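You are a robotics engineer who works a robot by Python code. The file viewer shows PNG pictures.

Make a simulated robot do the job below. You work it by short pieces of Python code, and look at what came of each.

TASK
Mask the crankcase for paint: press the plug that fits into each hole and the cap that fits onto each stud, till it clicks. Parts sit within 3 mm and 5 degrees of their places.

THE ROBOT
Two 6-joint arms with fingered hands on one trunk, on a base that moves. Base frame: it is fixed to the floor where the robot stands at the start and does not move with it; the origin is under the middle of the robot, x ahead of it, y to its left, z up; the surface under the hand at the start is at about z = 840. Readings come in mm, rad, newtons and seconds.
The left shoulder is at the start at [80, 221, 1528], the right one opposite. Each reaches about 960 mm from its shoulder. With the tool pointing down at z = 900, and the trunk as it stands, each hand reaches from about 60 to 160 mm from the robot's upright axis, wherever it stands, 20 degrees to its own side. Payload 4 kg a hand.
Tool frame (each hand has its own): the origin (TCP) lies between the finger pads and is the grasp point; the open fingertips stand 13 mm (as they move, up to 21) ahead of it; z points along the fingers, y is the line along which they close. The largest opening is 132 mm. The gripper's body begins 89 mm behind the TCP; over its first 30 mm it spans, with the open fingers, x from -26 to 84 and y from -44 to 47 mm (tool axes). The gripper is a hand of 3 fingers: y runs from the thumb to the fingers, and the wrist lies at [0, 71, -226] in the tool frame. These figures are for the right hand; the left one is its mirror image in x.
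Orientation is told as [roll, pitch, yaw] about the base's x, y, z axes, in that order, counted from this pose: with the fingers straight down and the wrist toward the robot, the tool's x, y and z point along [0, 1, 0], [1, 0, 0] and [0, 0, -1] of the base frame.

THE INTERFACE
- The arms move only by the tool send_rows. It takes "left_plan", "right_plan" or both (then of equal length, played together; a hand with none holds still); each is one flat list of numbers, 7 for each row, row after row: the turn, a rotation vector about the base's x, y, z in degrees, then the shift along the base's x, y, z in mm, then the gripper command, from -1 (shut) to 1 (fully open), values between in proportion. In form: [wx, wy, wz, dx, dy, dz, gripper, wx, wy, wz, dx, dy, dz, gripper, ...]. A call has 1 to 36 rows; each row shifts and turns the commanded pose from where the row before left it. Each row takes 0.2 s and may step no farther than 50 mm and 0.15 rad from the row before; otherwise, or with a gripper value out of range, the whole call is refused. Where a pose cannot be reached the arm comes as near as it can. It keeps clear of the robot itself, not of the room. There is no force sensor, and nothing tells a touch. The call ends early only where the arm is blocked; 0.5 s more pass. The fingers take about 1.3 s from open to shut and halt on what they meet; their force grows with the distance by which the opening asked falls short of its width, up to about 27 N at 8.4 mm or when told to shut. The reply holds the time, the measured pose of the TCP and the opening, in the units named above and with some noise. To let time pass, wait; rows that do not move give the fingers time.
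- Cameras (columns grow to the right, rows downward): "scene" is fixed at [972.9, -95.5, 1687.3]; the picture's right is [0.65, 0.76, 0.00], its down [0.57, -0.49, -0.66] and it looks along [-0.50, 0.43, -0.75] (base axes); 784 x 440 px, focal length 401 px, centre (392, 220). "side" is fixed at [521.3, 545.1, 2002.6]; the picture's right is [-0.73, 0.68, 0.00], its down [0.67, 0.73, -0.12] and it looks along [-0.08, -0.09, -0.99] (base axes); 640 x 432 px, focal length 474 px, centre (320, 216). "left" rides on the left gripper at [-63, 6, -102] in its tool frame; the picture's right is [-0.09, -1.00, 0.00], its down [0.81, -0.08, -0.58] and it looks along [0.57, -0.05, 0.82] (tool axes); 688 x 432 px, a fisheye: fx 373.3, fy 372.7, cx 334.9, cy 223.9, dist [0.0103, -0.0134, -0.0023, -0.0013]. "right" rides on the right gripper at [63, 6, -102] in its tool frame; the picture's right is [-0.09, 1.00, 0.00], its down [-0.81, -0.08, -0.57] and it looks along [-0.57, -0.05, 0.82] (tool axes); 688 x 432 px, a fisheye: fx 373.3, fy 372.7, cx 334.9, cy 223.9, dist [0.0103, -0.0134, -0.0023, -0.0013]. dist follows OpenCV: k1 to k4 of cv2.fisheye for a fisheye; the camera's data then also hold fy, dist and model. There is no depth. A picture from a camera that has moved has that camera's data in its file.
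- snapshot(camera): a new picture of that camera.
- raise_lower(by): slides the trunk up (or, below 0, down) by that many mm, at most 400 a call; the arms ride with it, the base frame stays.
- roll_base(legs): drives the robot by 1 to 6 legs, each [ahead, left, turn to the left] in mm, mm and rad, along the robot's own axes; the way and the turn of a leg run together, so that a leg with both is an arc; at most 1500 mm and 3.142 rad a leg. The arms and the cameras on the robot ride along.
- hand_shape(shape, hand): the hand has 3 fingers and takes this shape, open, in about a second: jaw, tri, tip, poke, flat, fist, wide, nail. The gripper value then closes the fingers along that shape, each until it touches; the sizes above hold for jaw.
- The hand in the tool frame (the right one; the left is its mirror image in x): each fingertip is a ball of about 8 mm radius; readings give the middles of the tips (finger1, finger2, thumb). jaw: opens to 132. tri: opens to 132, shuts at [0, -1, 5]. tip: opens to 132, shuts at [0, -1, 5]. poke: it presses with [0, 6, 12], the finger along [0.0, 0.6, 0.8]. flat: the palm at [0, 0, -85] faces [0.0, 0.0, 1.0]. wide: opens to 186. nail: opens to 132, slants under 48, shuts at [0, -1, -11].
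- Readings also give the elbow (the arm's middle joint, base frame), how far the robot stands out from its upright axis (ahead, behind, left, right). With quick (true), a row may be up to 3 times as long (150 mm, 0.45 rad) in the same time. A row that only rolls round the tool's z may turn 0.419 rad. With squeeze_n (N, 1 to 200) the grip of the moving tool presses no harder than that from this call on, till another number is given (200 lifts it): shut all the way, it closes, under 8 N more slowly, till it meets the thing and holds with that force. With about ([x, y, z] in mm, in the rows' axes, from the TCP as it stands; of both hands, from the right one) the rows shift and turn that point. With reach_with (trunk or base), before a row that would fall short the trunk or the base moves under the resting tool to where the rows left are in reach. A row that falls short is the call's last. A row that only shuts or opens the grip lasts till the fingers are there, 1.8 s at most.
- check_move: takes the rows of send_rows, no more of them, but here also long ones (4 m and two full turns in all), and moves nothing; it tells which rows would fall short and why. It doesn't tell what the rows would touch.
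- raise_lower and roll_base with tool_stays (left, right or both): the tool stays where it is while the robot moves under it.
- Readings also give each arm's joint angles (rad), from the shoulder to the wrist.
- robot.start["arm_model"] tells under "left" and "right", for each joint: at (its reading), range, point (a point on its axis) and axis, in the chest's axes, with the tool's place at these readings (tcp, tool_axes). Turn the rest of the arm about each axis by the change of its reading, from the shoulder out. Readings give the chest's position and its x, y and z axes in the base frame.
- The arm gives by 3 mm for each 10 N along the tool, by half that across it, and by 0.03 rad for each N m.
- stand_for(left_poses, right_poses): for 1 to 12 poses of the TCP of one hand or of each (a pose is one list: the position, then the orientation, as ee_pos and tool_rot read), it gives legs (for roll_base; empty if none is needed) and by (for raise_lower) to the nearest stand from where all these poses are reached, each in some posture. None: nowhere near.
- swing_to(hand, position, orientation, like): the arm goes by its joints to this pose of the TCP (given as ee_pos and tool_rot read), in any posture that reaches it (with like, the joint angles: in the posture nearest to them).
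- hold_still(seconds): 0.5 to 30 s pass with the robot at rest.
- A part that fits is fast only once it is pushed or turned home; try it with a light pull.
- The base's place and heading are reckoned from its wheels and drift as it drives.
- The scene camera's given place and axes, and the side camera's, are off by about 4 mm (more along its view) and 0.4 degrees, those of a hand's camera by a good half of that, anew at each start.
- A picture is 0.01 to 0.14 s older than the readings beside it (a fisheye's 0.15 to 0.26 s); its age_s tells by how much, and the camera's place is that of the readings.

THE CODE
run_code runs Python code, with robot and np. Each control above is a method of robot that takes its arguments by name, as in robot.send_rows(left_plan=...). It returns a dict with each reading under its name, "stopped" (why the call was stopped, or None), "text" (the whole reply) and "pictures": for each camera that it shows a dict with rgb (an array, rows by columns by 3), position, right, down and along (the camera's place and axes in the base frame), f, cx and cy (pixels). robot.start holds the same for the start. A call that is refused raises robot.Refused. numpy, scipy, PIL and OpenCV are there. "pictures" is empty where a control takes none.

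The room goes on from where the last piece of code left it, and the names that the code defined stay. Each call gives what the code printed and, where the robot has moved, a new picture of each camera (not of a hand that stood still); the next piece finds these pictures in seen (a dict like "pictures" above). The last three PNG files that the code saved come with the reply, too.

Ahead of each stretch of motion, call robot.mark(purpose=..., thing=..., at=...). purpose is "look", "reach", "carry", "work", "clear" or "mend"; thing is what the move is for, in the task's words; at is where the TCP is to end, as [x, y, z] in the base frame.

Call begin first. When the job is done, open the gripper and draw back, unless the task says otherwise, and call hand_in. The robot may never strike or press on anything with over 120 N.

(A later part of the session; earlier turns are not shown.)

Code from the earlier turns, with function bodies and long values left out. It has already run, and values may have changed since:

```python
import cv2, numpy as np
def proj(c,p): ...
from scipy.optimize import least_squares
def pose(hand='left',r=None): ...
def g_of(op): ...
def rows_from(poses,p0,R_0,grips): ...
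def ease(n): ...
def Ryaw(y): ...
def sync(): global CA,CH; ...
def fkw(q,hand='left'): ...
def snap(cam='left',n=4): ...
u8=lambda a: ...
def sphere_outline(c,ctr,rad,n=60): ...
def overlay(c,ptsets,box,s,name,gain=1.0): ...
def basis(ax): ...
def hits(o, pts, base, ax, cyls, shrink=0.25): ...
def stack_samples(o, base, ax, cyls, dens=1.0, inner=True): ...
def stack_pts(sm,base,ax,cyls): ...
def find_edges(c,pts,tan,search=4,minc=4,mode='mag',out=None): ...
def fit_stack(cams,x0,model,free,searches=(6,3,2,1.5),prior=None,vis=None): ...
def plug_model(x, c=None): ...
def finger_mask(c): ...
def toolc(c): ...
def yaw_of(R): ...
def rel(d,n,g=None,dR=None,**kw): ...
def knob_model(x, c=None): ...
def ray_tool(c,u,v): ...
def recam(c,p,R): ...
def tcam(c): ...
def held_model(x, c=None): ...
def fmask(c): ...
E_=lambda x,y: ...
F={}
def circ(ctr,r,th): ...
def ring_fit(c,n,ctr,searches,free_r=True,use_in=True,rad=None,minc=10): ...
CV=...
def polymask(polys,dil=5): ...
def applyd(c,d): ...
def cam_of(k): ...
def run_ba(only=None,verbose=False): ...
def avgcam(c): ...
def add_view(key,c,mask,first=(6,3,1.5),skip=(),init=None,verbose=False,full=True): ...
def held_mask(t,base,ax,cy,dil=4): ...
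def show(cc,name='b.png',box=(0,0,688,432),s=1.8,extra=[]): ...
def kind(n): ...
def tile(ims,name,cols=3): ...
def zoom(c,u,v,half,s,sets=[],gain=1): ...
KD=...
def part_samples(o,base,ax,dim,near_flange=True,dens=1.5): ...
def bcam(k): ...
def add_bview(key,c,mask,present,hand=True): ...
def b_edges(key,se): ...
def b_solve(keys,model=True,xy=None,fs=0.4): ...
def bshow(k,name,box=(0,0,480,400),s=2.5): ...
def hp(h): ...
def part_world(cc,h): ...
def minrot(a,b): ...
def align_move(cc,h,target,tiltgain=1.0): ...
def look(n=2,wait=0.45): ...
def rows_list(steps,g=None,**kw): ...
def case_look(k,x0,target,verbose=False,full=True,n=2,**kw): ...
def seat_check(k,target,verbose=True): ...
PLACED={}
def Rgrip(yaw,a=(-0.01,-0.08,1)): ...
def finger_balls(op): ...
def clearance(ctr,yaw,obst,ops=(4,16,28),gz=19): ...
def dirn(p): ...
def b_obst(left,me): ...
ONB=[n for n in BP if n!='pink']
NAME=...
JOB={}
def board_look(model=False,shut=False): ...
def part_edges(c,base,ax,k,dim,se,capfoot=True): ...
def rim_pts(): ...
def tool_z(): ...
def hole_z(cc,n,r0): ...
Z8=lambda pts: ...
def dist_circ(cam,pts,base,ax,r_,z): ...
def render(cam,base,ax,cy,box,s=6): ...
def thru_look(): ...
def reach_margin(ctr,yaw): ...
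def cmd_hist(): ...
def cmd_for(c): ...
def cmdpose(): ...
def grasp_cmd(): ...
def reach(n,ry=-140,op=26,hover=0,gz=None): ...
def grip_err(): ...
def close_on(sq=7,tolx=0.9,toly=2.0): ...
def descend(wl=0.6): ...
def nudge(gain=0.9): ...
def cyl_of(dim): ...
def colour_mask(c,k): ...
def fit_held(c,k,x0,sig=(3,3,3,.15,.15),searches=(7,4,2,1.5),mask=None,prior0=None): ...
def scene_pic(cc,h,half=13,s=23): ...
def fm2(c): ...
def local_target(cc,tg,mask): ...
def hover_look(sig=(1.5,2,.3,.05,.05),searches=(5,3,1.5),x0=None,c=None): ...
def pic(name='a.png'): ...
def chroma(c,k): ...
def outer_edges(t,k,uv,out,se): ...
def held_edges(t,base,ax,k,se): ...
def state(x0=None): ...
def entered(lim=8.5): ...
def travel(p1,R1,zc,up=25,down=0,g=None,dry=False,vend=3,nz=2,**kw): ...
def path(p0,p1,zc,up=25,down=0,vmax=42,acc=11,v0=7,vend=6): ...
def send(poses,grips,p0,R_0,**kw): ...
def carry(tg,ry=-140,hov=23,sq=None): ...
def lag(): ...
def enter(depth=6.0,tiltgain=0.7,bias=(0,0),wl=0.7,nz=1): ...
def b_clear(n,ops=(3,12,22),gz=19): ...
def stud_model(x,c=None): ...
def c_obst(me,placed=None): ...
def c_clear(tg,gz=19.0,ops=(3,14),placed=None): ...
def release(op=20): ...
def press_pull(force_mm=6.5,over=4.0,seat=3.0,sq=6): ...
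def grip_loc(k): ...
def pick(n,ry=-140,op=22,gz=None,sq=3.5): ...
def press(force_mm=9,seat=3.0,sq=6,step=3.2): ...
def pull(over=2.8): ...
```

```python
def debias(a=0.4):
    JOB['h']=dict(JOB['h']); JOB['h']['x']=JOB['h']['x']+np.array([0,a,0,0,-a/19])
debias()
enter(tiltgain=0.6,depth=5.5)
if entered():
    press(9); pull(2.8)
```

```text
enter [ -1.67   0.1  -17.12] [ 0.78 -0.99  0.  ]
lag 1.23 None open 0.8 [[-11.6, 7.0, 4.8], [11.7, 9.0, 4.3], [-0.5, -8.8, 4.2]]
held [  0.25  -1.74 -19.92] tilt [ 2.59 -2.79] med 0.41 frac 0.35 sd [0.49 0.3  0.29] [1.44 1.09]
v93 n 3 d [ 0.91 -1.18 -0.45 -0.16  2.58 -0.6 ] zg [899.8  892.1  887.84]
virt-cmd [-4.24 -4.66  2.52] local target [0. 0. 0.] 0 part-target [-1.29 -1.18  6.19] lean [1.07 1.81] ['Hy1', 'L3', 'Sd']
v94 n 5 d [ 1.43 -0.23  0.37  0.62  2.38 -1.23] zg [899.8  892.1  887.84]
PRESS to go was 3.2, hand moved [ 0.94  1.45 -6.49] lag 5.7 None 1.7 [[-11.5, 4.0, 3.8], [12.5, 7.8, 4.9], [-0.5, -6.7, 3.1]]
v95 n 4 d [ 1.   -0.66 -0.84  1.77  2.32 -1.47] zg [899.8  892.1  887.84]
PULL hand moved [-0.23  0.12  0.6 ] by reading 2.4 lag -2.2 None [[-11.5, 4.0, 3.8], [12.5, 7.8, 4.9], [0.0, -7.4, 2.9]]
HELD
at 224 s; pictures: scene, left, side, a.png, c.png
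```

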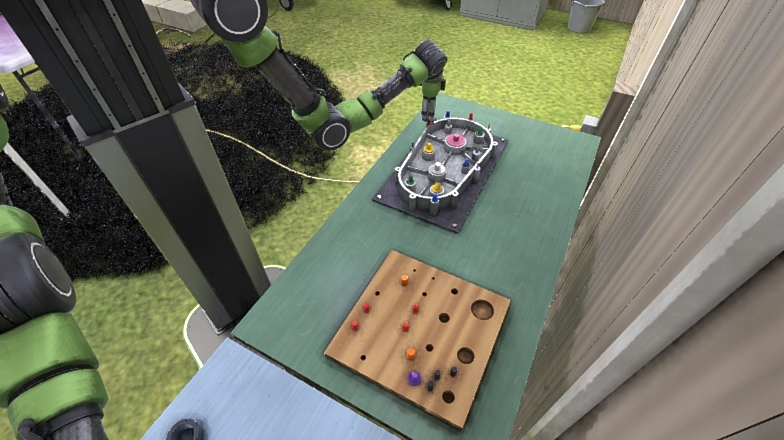

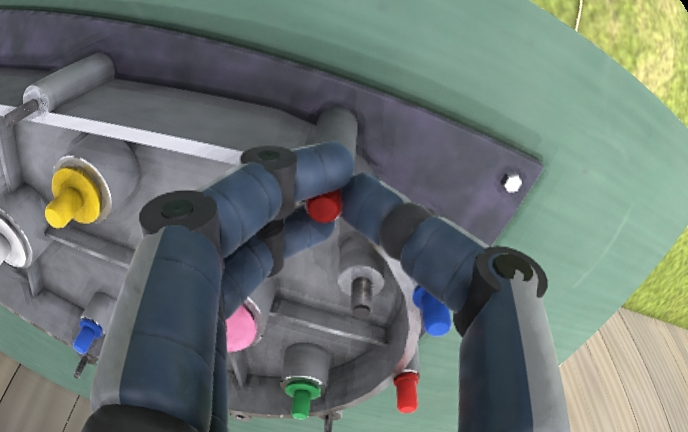

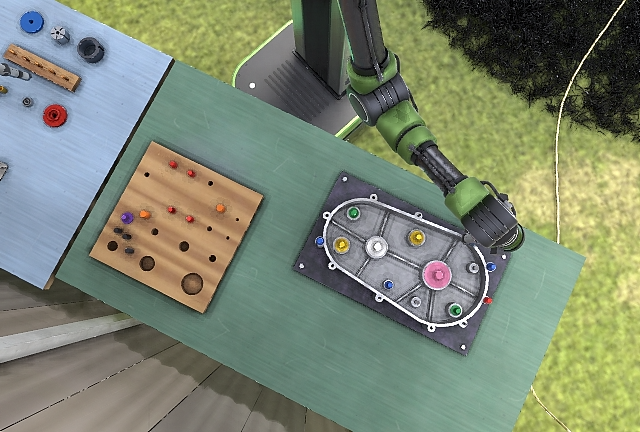

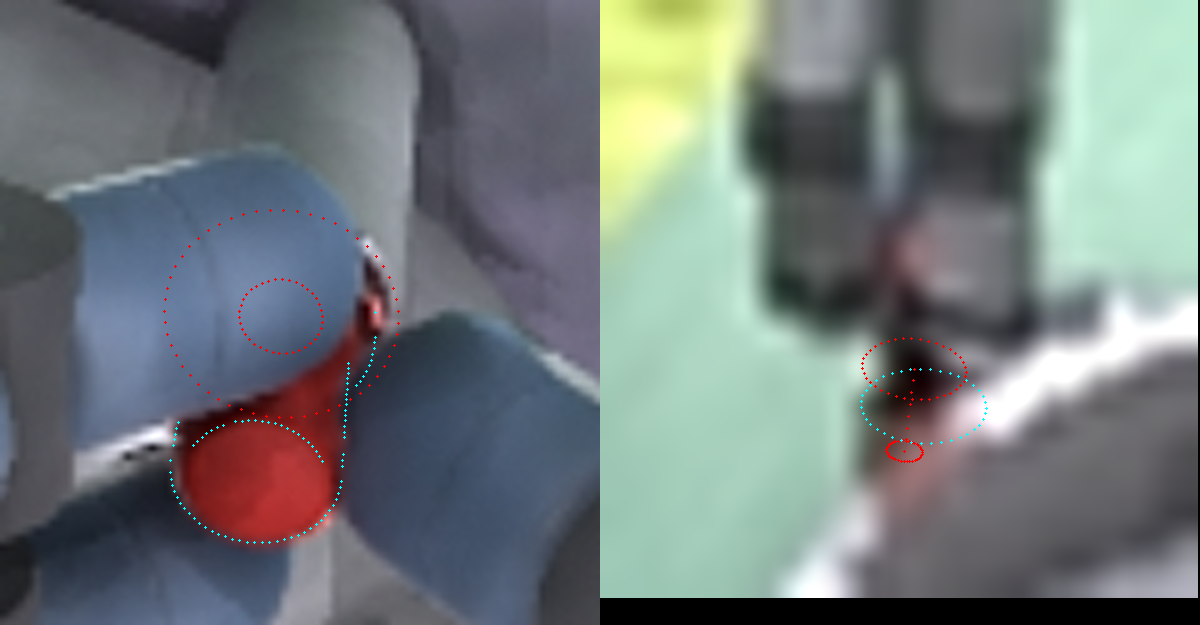

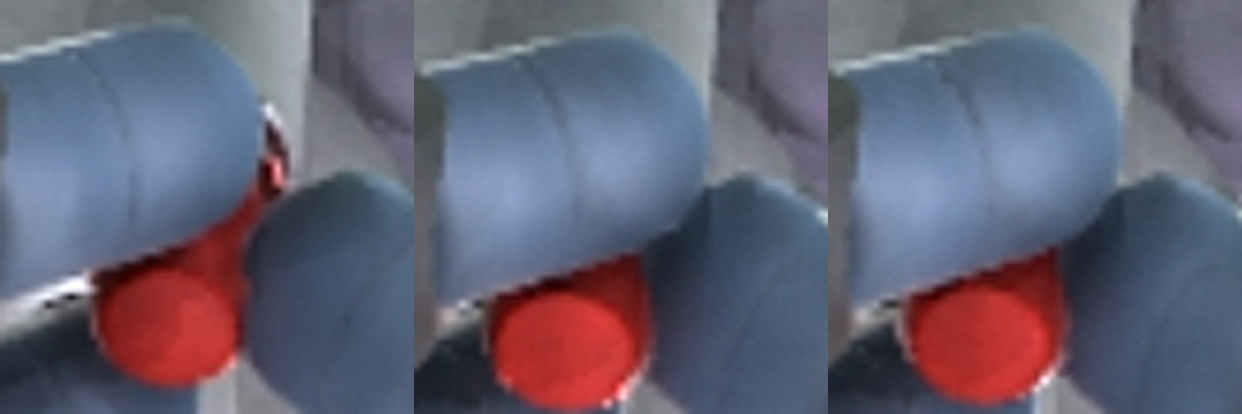

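```python
release(20)
b_clear('red3'); c_clear('L3')
```

```text
v96 n 5 d [ 1.16 -1.56  0.15  0.73  1.99 -2.32] zg [899.8  892.09 887.87]
seated red L8 offset [-3.43 -1.94  5.95] lean [6.88 3.29] med 0.31 125 150
sprang up by reading 0.1, by picture 1.2 open 21.1
red3 [(-160, '24.4', 'red4'), (-150, '22.2', 'red4'), (-140, '19.4', 'red4'), (-130, '15.7', 'red4'), (-120, '12.3', 'red4')]
L3 19.0 [(-160, '5.8', 'rim'), (-150, '5.8', 'rim'), (-140, '5.8', 'rim'), (-130, '5.7', 'rim'), (-120, '5.7', 'rim'), (-110, '5.1', 'rim')]
at 225 s; pictures: scene, left, side, b.png
```

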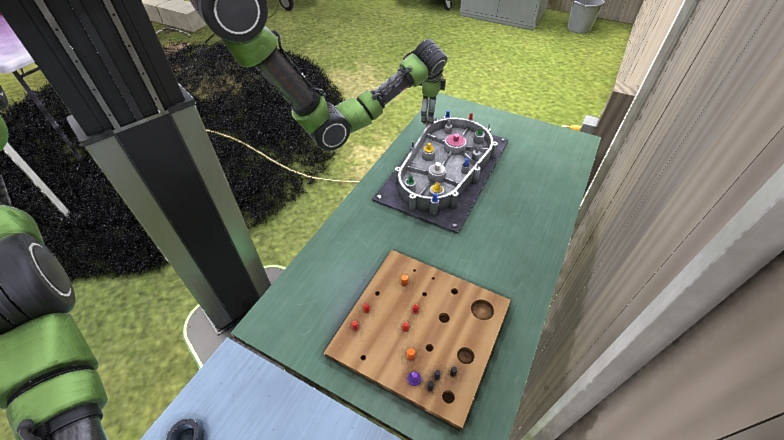

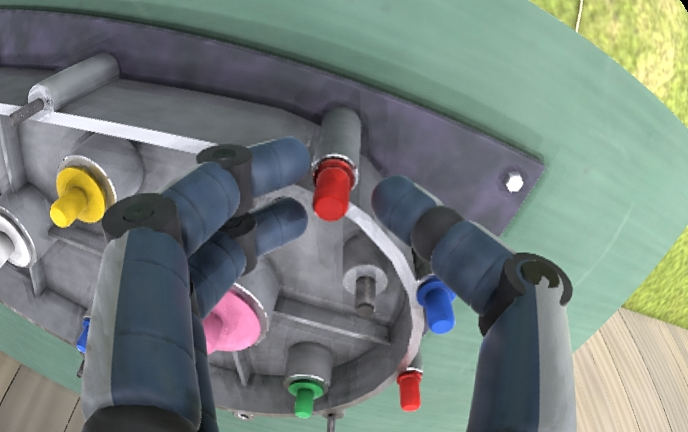

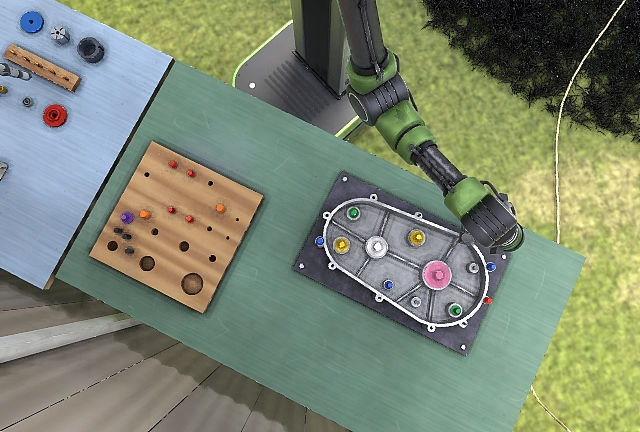

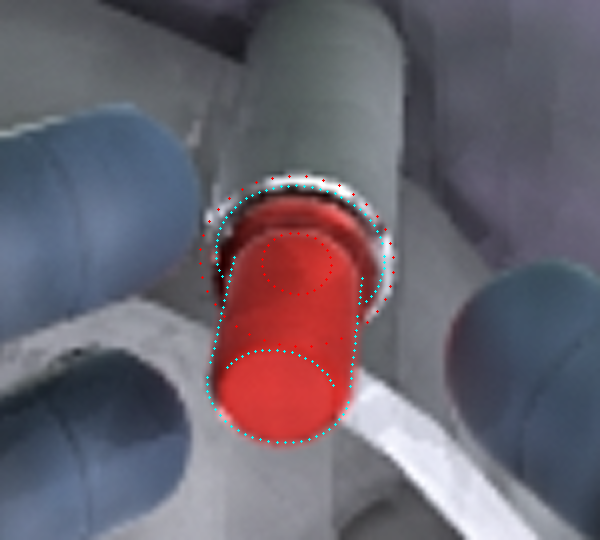

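```python
def top_height(cc,tg,k,z0=None,verbose=True,T=None):
    c=dict(cc,mask=fmask(cc)); r_=KD[k][1]; T=F[tg] if T is None else T
    o=np.array(c['position']); ph=np.arctan2(*(o-T)[[1,0]]); z=(3+KD[k][2]) if z0 is None else z0; x=np.array([0,0,z],float)
    th=ph+np.pi+np.linspace(-1.45,1.45,40); u=np.array([-np.sin(ph),np.cos(ph),0])
    for se in (6,3,1.5):
        ctr=T+u*x[0]+[0,0,x[2]]
        pts=circ(ctr,r_,th); tan=np.stack([-np.sin(th),np.cos(th),0*th],1)
        m,nr,ok,mk=find_edges(c,pts,tan,se,minc=4)
        if ok.sum()<8: print(tg,'too few'); return None
        f=lambda y:((proj(c,circ(T+u*y[0]+[0,0,y[1]],r_,th[ok]))-m[ok])*nr[ok]).sum(1)
        res=least_squares(f,[x[0],x[2]],loss='cauchy',f_scale=.4); x[0],x[2]=res.x
    if verbose: print(tg,k,'top %.2f side %.2f n %d med %.2f dist %.0f'%(x[2],x[0],ok.sum(),np.median(np.abs(res.fun)),np.linalg.norm(o-T)))
    return x[2]
for key,lst in (('v79',['L1']),('v90',['L2']),('v92',['L2']),('v96',['L8','L2','L1','Hg2','Hg1'])):
    print(key)
    for tg in lst:
        try: top_height(cam_of(key),tg,PLACED[tg])
        except Exception as e: print(tg,e)
print([k for k in CV])
for k_ in [k for k in CV if k[0]=='v'][-24:-12]:
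    cc=cam_of(k_); print(k_,np.round(toolc(cc)[0]))
```

```text
v79
L1 blue top 21.23 side -0.55 n 32 med 0.31 dist 142
v90
L2 red top 20.95 side -0.25 n 29 med 0.17 dist 141
v92
L2 red top 22.01 side -0.06 n 40 med 0.22 dist 246
v96
L8 red top 21.02 side -0.02 n 40 med 0.14 dist 139
L2 red top 21.59 side 0.33 n 40 med 0.22 dist 237
L1 blue top 21.42 side 0.13 n 40 med 0.31 dist 178
Hg2 too few
Hg1 gr top 21.79 side 0.79 n 40 med 0.26 dist 267
['sd', 'sc', 'lf', 'v7', 'v9', 'v11', 'v12', 'v13', 'v14', 'v15', 'v18', 'v19', 'v22', 'v25', 'v26', 'v27', 'v31', 'v32', 'v35', 'v39', 'v40', 'v41', 'v44', 'v48', 'v49', 'v54', 'v56', 'v57', 'v60', 'v62', 'v63', 'v66', 'v69', 'v70', 'v73', 'v75', 'v76', 'v79', 'v81', 'v82', 'v85', 'v86', 'v87', 'v90', 'v92', 'v93', 'v96']
v48 [352. 820. 935.]
v49 [348. 821. 919.]
v54 [347. 821. 916.]
v56 [371. 496. 934.]
v57 [372. 495. 919.]
v60 [371. 496. 916.]
v62 [426. 672. 932.]
v63 [427. 672. 918.]
v66 [424. 672. 913.]
v69 [475. 493. 943.]
v70 [475. 493. 927.]
v73 [474. 493. 925.]
at 225 s; pictures: none, as the robot has not moved
```

```python
def release(op=20):
    robot.mark(purpose="clear",thing=NAME[JOB['k']],at=np.round(pose()[0]+[0,0,3],0).tolist())
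    r=rows_list([[0,0,0,0,0,0,g_of(op)]]); z=pose()[0][2]-JOB['zq']
    ONB.remove(JOB['n']); cc,pts=seat_check(JOB['k'],JOB['tg']); show(cc,'b.png',box=(260,110,410,245),s=4,extra=[pts])
    print('sprang up by reading %.1f, by picture %.1f'%(z,toolc(cc)[0][2]-JOB['pq'][2]),'open',r['left_opening'])
    JOB['top']=top_height(cc,JOB['tg'],JOB['k']); JOB['crel']=cc
    return JOB['top']
if pick('red3',-150):
    carry('L3',-140)
    cc,h=hover_look(sig=(1.5,2,.3,.03,.03)); pic('d.png')
```

```text
rows 27 reading-cmd [-4.29 -4.24  3.17] None
b97 d [-1.   -0.49  0.81  3.59 -0.35 -0.85] med 0.22 ['red3', 'red4', 'red5', 'or2', 'blk2', 'blk3', 'pur'] part in hand frame [  1.73   1.25 -21.08]
virt-cmd [-5.87 -3.7   3.97]
grip error [ 0.83  2.21 -1.58]
t 232.7 stopped None L [670.9, 240.7, 879.3] [-0.007, -0.083, -2.53] open 0.6 tips [[-11.6, 7.4, 4.9], [11.9, 8.8, 4.4], [-0.3, -8.3, 3.7]]
held [  1.83  -0.22 -21.09] tilt [-0.11 -3.21] med 0.26 frac 0.42 sd [0.42 0.21 0.2 ] [1.19 0.77]
rows 26 reading-cmd [-3.86 -3.72  0.97] None
t 238.6 stopped None L [419.9, 807.4, 942.6] [-0.005, -0.069, -1.279] open 0.0 tips [[-11.4, 6.5, 4.5], [11.9, 8.8, 4.4], [-0.6, -7.9, 4.0]]
held [  1.87  -2.72 -21.12] tilt [-0.15 -3.51] med 0.37 frac 0.33 sd [0.49 0.32 0.29] [1.38 1.13]
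v98 n 4 d [ 1.06 -0.61 -0.35  1.97  0.99 -2.49] zg [899.9  892.2  887.99]
virt-cmd [-3.16 -3.57  0.48] local target [ 0.14 -0.12  0.  ] 26 part-target [ 1.15 -1.32 21.31] lean [0.13 0.34] ['Hg1', 'Sa', 'Sb', 'Se']
at 239 s; pictures: scene, left, side, a.png, d.png
```

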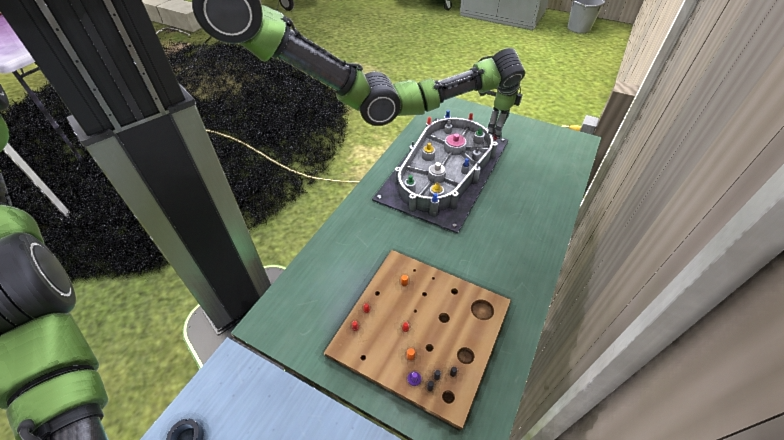

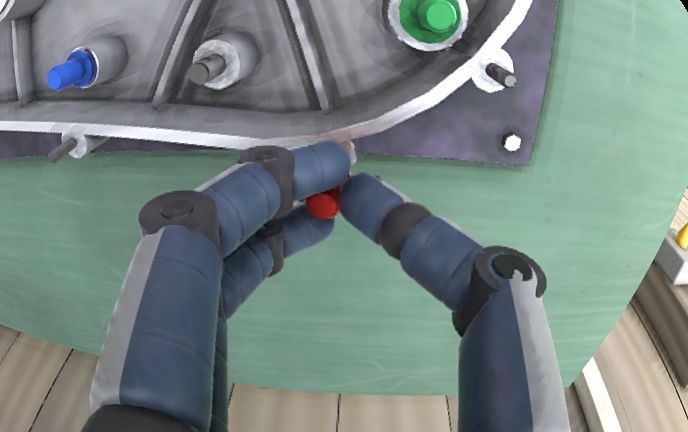

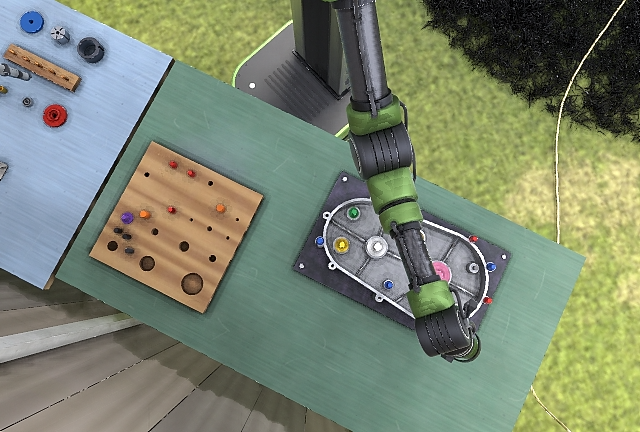

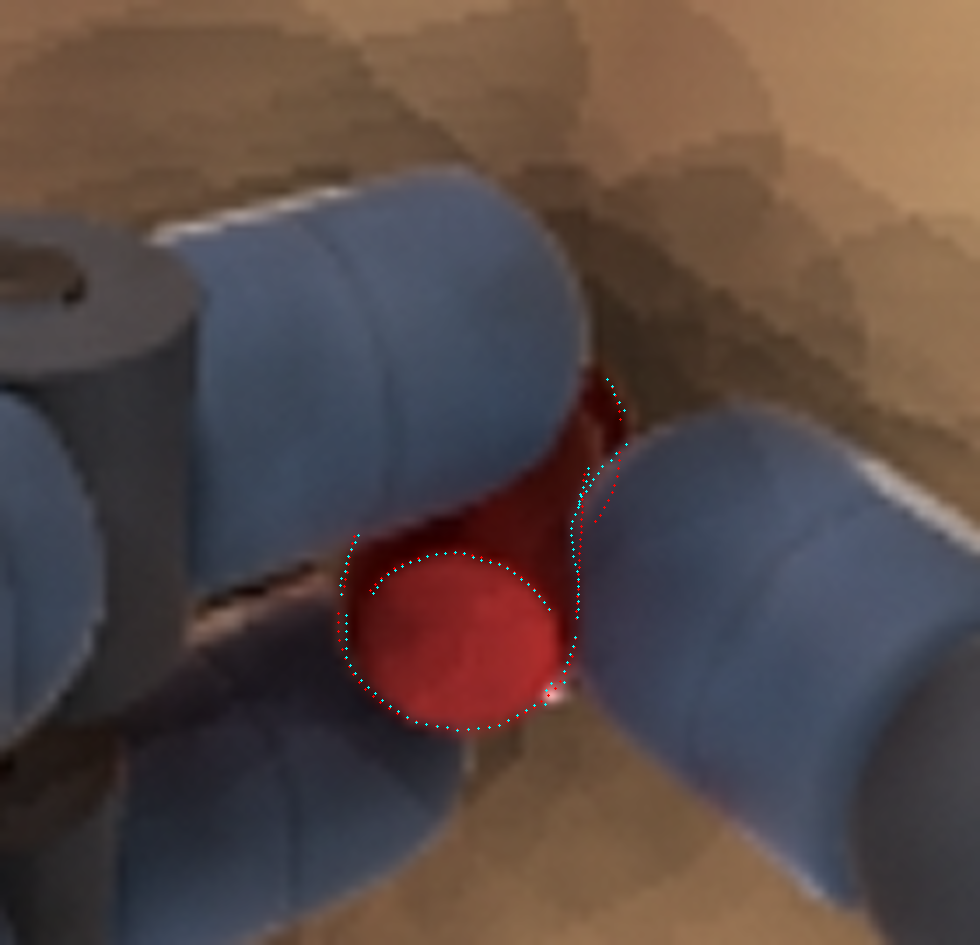

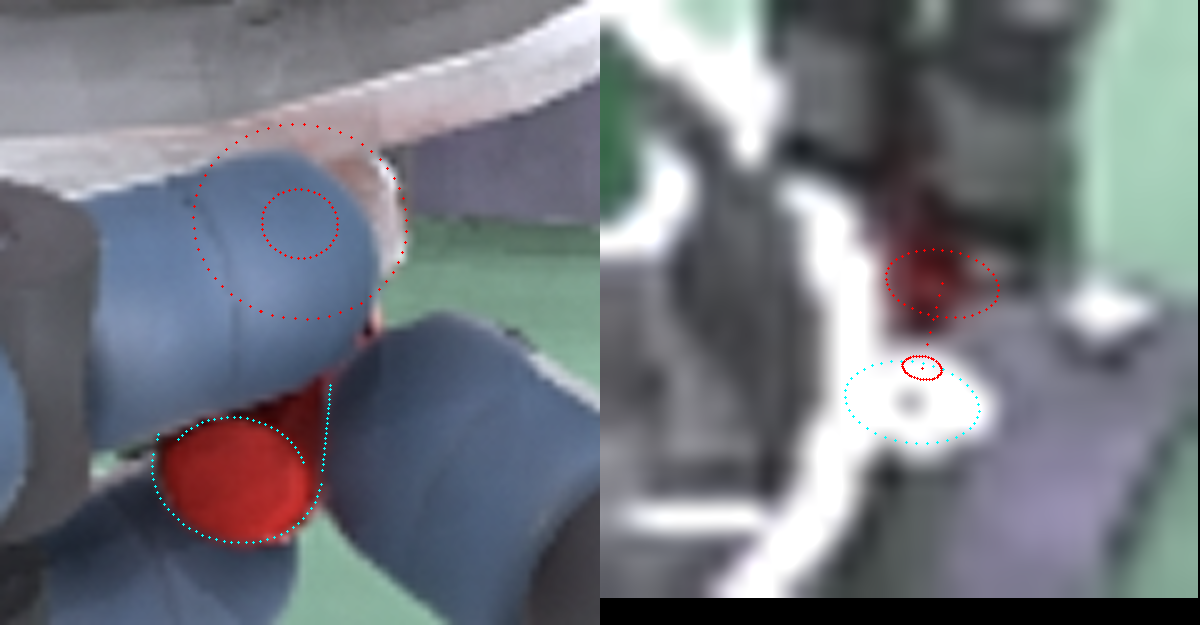

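```python
debias(0.55)
enter(tiltgain=0.5,depth=5.5)
if entered():
    press(9,sq=5); pull(3.2)
```

```text
enter [ -0.86   1.05 -15.78] [-0. -0.  0.]
lag 1.42 None open 0.0 [[-11.4, 6.5, 4.5], [11.9, 8.8, 4.4], [-0.6, -7.9, 4.0]]
held [  1.95  -2.48 -21.14] tilt [-0.4  -4.72] med 0.42 frac 0.26 sd [0.56 0.51 0.29] [1.61 1.69]
v99 n 5 d [ 0.34 -1.26  0.64  0.42  1.54 -1.64] zg [899.87 892.16 887.99]
virt-cmd [-1.73 -4.34  2.59] local target [0. 0. 0.] 0 part-target [ 1.79 -0.93  7.64] lean [ 0.32 -0.69] ['Hg1', 'Hb_in', 'Sa', 'Sb', 'Se']
at 240 s; pictures: scene, left, side, a.png
```

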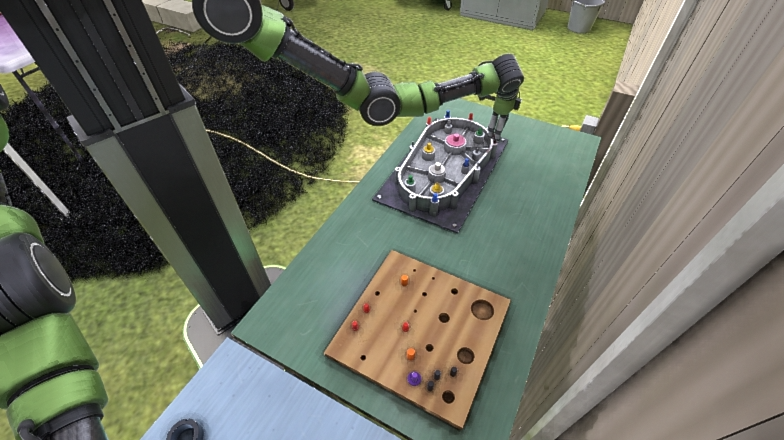

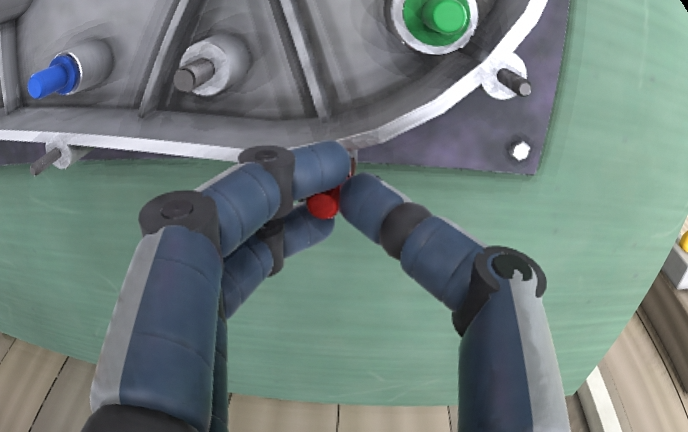

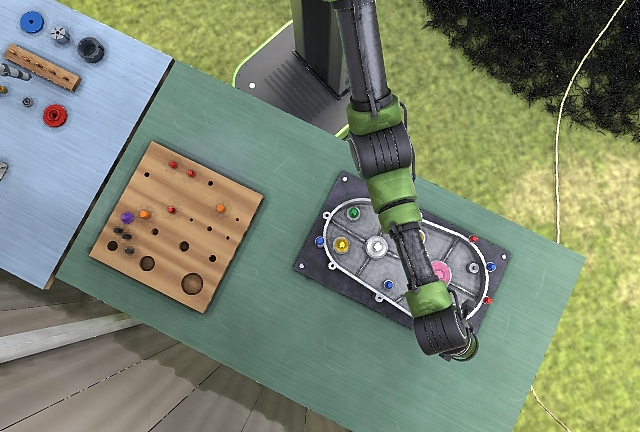

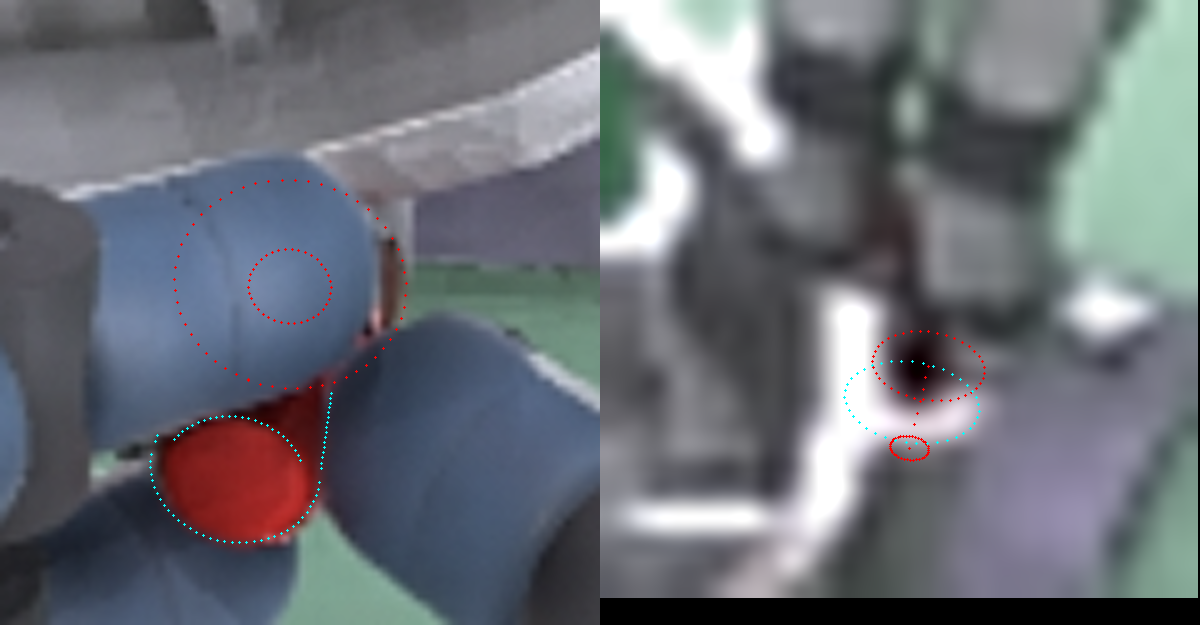

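```python
def press(force_mm=9,seat=3.0,sq=6,step=3.2,lat=(0,0)):
    cc=cam_of(JOB['ck']); w,ax=part_world(cc,JOB['h']); pa=toolc(cc)[0]; left=w[2]-JOB['T'][2]-seat
    z0=min(pa[2]-cmdpose()[0][2],2.6); l0=pa[2]-cmdpose()[0][2]-z0
    robot.mark(purpose="work",thing=NAME[JOB['k']],at=np.round(pose()[0]-[0,0,left],0).tolist())
    dz=left+force_mm-l0; n=max(2,int(np.ceil(dz/step))); r=rows_list([[lat[0],lat[1],-dz/n]]+[[0,0,-dz/n]]*(n-1)+[[0,0,0]],squeeze_n=sq)
    pb,cb=tool_z(); lg=pb[2]-cmdpose()[0][2]-z0; JOB['zp']=pose()[0][2]
    print('PRESS to go was %.1f, hand moved'%left,pb-pa,'lag %.1f'%lg,r['stopped'],r['left_opening'],r['left_fingertips'])
    JOB.update(pa=pa,pb=pb,cb=cb,lg=lg,zz0=z0,left=left,c0=cc)
    return (pb-pa)[2]<-(left-1.0)
if press(9,sq=5,lat=(-0.8,0.4)): pull(3.2)
```

```text
v100 n 4 d [ 0.56 -1.17  0.58  0.07  0.27 -1.86] zg [899.87 892.16 887.99]
PRESS to go was 4.6, hand moved [-1.18  1.29 -9.13] lag 4.5 None 0.9 [[-11.6, 4.6, 3.7], [11.4, 8.4, 5.4], [-0.3, -6.8, 3.4]]
v101 n 4 d [ 0.89 -1.04 -0.6   1.36  1.25 -1.65] zg [899.87 892.16 887.99]
PULL hand moved [ 0.04 -0.    0.4 ] by reading 1.2 lag -2.8 None [[-11.6, 4.6, 3.7], [11.4, 8.4, 5.4], [-0.3, -6.8, 3.4]]
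HELD
at 242 s; pictures: scene, left, side, c.png
```

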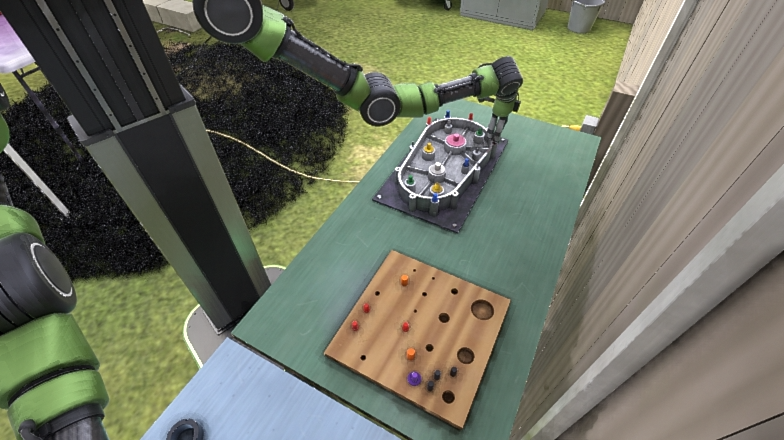

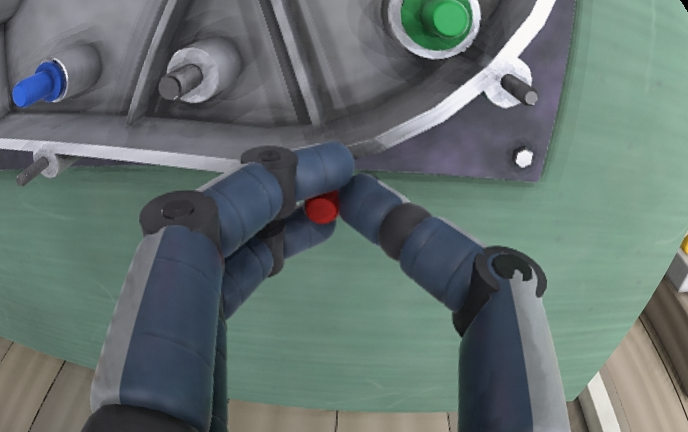

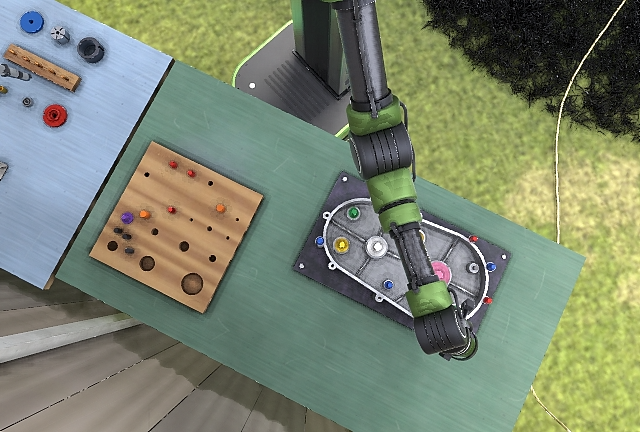

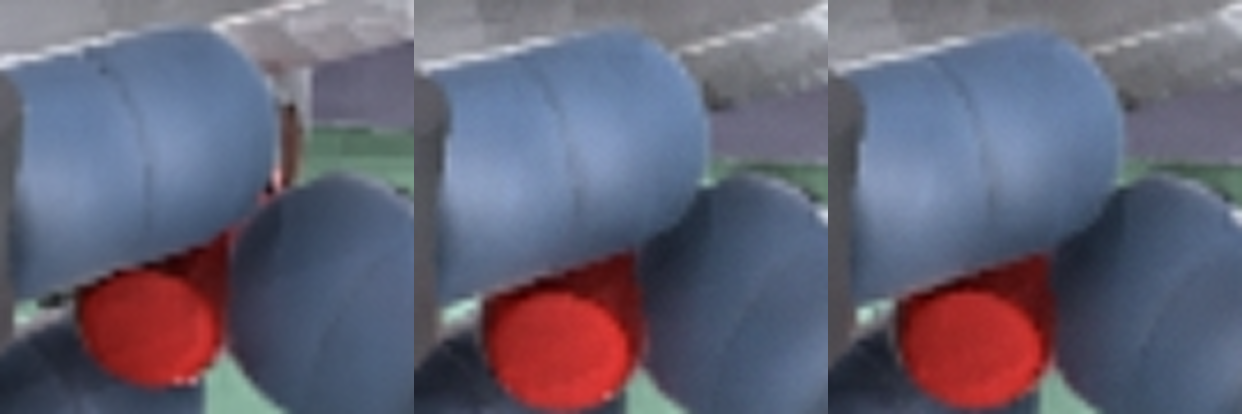

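```python
release(20)
b_clear('red4'); c_clear('L4')
```

```text
v102 n 4 d [ 0.58 -1.41  0.4   0.69  0.65 -2.72] zg [899.86 892.15 888.  ]
seated red L3 offset [-1.21 -0.33  4.25] lean [2.38 1.09] med 0.41 111 150
sprang up by reading 1.5, by picture 3.1 open 21.6
L3 red top 21.18 side -0.07 n 32 med 0.17 dist 142
red4 [(-160, '31.8', 'or2'), (-150, '37.9', 'or2'), (-140, '38.6', 'or2'), (-130, '36.7', 'or2'), (-120, '35.1', 'or2')]
L4 19.0 [(-160, '5.7', 'rim'), (-150, '5.7', 'rim'), (-140, '5.7', 'rim'), (-130, '5.5', 'rim'), (-120, '4.6', 'rim'), (-110, '4.5', 'rim')]
at 243 s; pictures: scene, left, side, b.png
```

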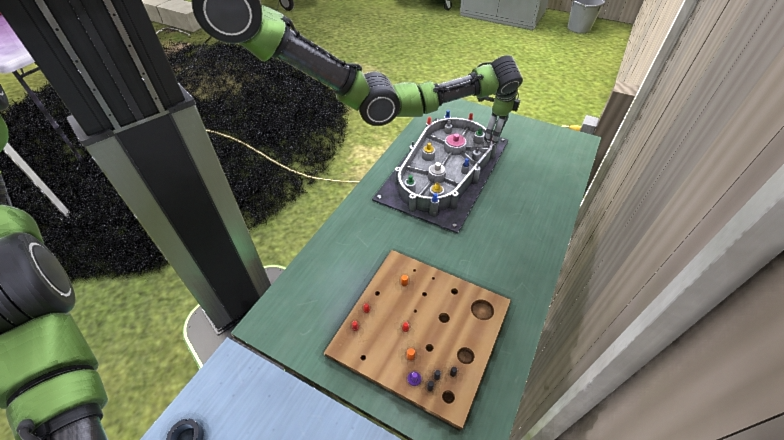

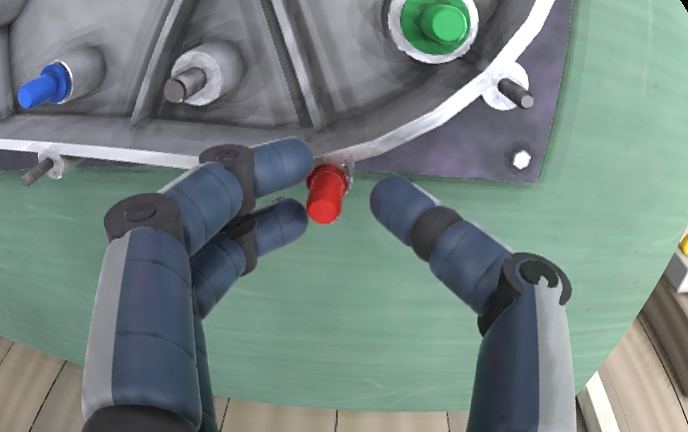

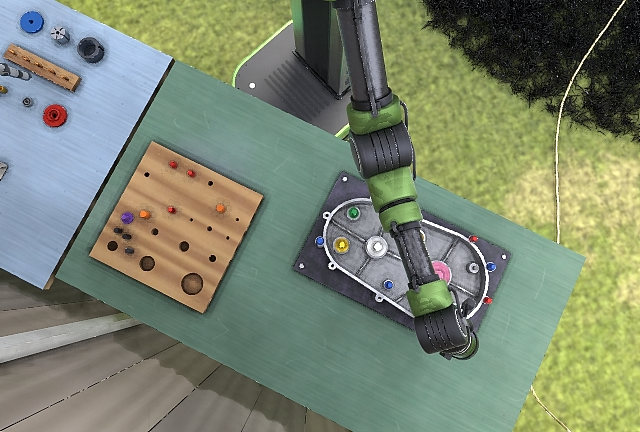

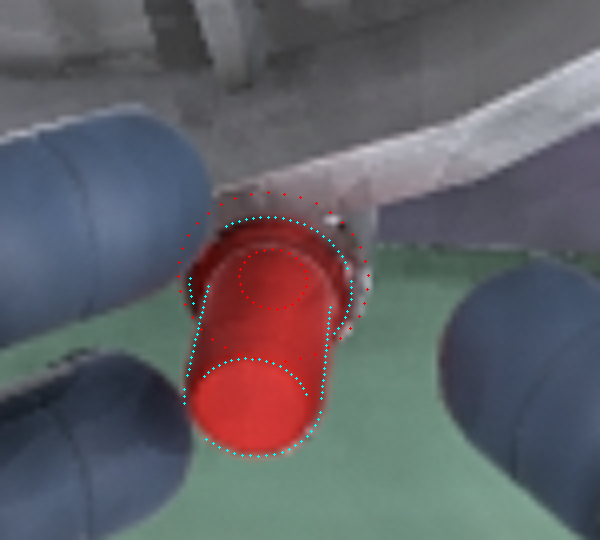

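```python
if pick('red4',-140,gz=18.8):
    carry('L4',-145)
    cc,h=hover_look(sig=(1.5,2,.3,.03,.03)); pic('d.png')
```

```text
rows 27 reading-cmd [-4.12 -3.95  2.37] None
b103 d [-1.02 -0.89  0.75  2.8   0.01 -1.54] med 0.17 ['red4', 'red5', 'red6', 'or2', 'blk2', 'blk3', 'pur'] part in hand frame [  1.59   0.48 -19.2 ]
virt-cmd [-5.22 -3.29  2.74]
grip error [ 0.69  1.5  -0.4 ]
t 251.2 stopped None L [688.2, 192.9, 878.2] [-0.011, -0.082, -2.445] open 0.0 tips [[-11.9, 7.2, 5.2], [12.3, 10.4, 5.1], [-0.1, -7.8, 3.9]]
held [  0.62  -1.12 -19.23] tilt [ 0.25 -3.14] med 0.32 frac 0.43 sd [0.36 0.19 0.2 ] [1.03 0.71]
rows 21 reading-cmd [-4.52 -0.6   2.71] None
t 256.0 stopped None L [491.4, 556.8, 942.5] [-0.01, -0.07, -1.707] open 0.0 tips [[-11.9, 7.2, 5.2], [12.3, 13.0, 6.7], [-0.3, -7.6, 3.6]]
held [  1.01  -3.41 -19.26] tilt [ 1.41 -3.89] med 0.28 frac 0.35 sd [0.46 0.32 0.29] [1.29 1.12]
v104 n 4 d [ 0.04 -2.22 -0.18  1.53  1.48 -1.51] zg [899.85 892.14 887.98]
virt-cmd [-4.53 -2.59  2.91] local target [0.01 0.02 0.  ] 17 part-target [-1.12 -0.6  23.83] lean [ 2.12 -0.31] ['Hy2', 'L6', 'Sb', 'Se']
at 256 s; pictures: scene, left, side, a.png, d.png
```

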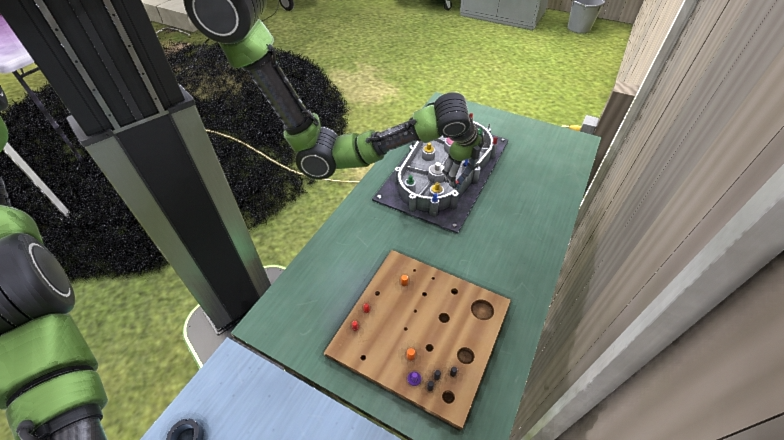

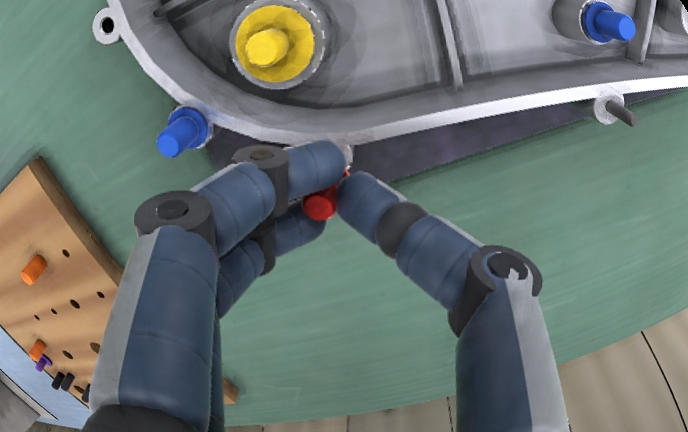

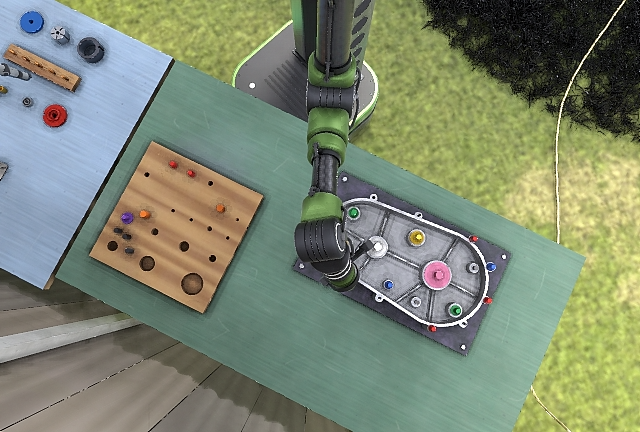

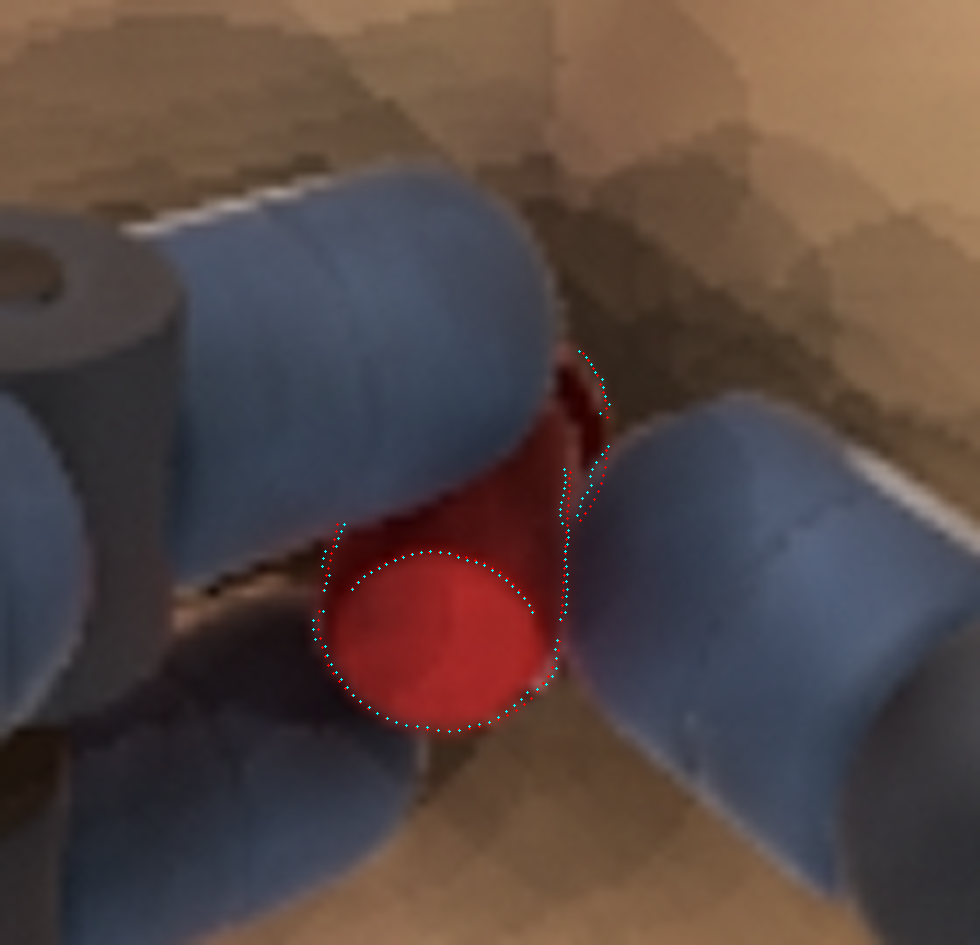

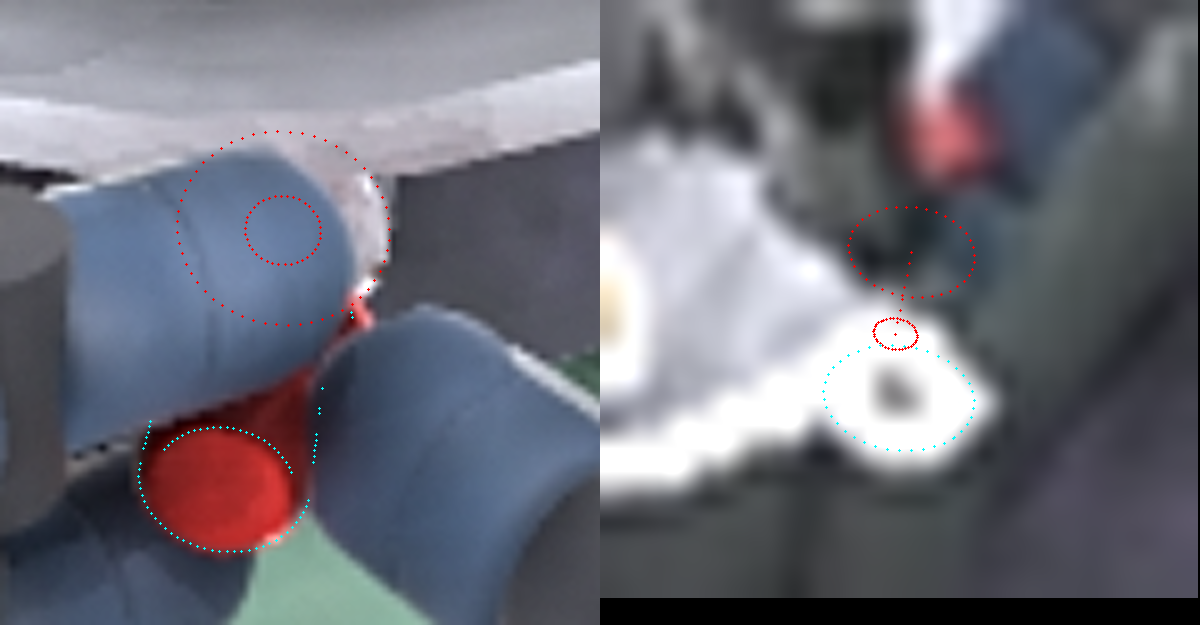

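```python
debias(0.7)
enter(tiltgain=0.6,depth=5.0)
if entered():
    if press(9,sq=5): pull(3.2)
```

```text
enter [  0.38   0.92 -18.9 ] [-1.43 -1.1   0.  ]
lag 0.3 None open 0.0 [[-11.9, 7.2, 5.2], [12.3, 13.0, 6.7], [-0.3, -7.6, 3.6]]
held [  0.72  -3.62 -19.31] tilt [ 2.77 -4.82] med 0.27 frac 0.32 sd [0.5  0.34 0.29] [1.4  1.16]
v105 n 3 d [-0.52 -1.44  0.66  1.93  1.63 -1.47] zg [899.87 892.15 888.  ]
virt-cmd [-3.96 -4.75  3.53] local target [0. 0. 0.] 0 part-target [-0.05 -2.36  5.63] lean [ 1.88 -0.09] ['Hy2', 'L6', 'Sb']
at 258 s; pictures: scene, left, side, a.png
```

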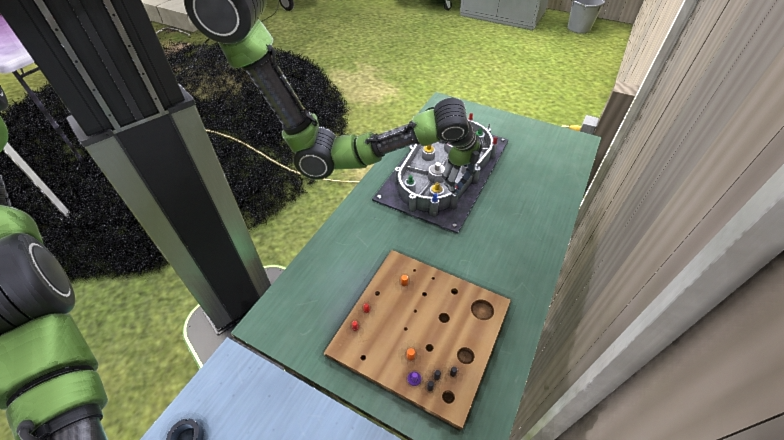

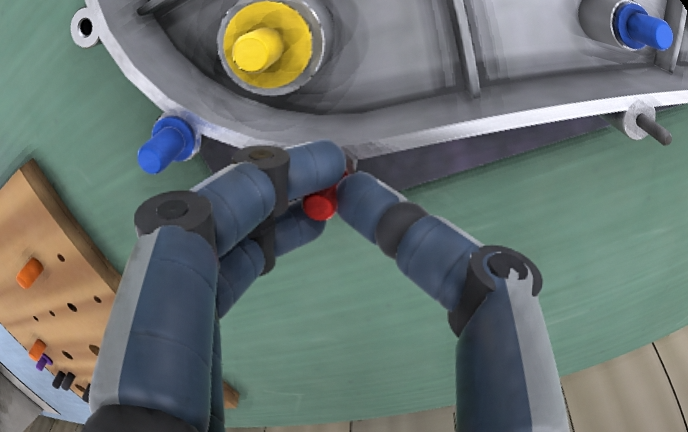

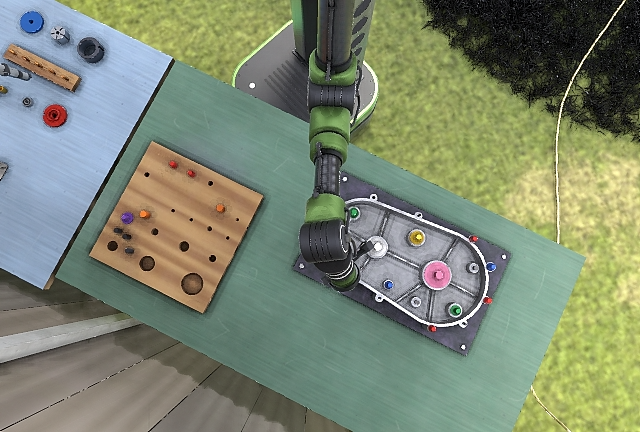

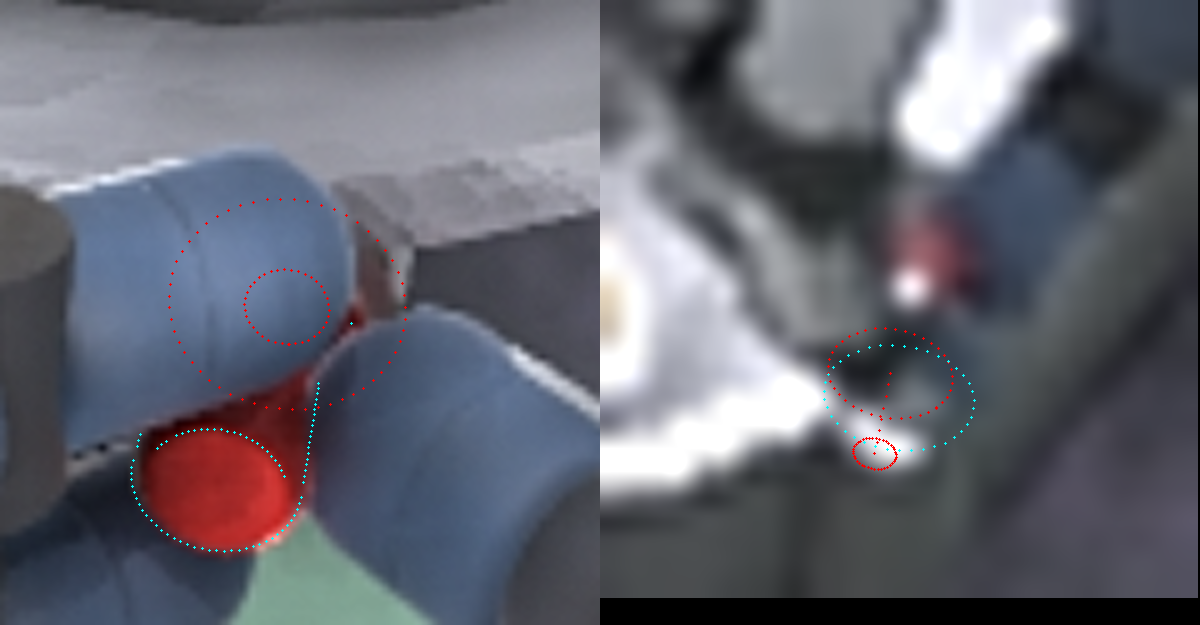

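```python
if press(9,sq=5,lat=(0,0.9)): pull(3.2)
```

```text
v106 n 3 d [ 0.25 -0.93  0.67  1.65  0.99 -1.12] zg [899.87 892.15 888.  ]
PRESS to go was 2.6, hand moved [ 0.55  1.76 -5.93] lag 5.7 None 1.3 [[-11.4, 6.6, 4.2], [11.8, 10.2, 5.2], [0.6, -5.5, 3.6]]
v107 n 3 d [-0.03 -1.82 -0.33  2.12  1.27 -1.63] zg [899.87 892.15 888.  ]
PULL hand moved [-0.26 -0.29  0.69] by reading 1.9 lag -2.5 None [[-11.4, 6.6, 4.2], [11.8, 10.2, 5.2], [0.9, -6.7, 3.5]]
HELD
at 260 s; pictures: scene, left, side, c.png
```

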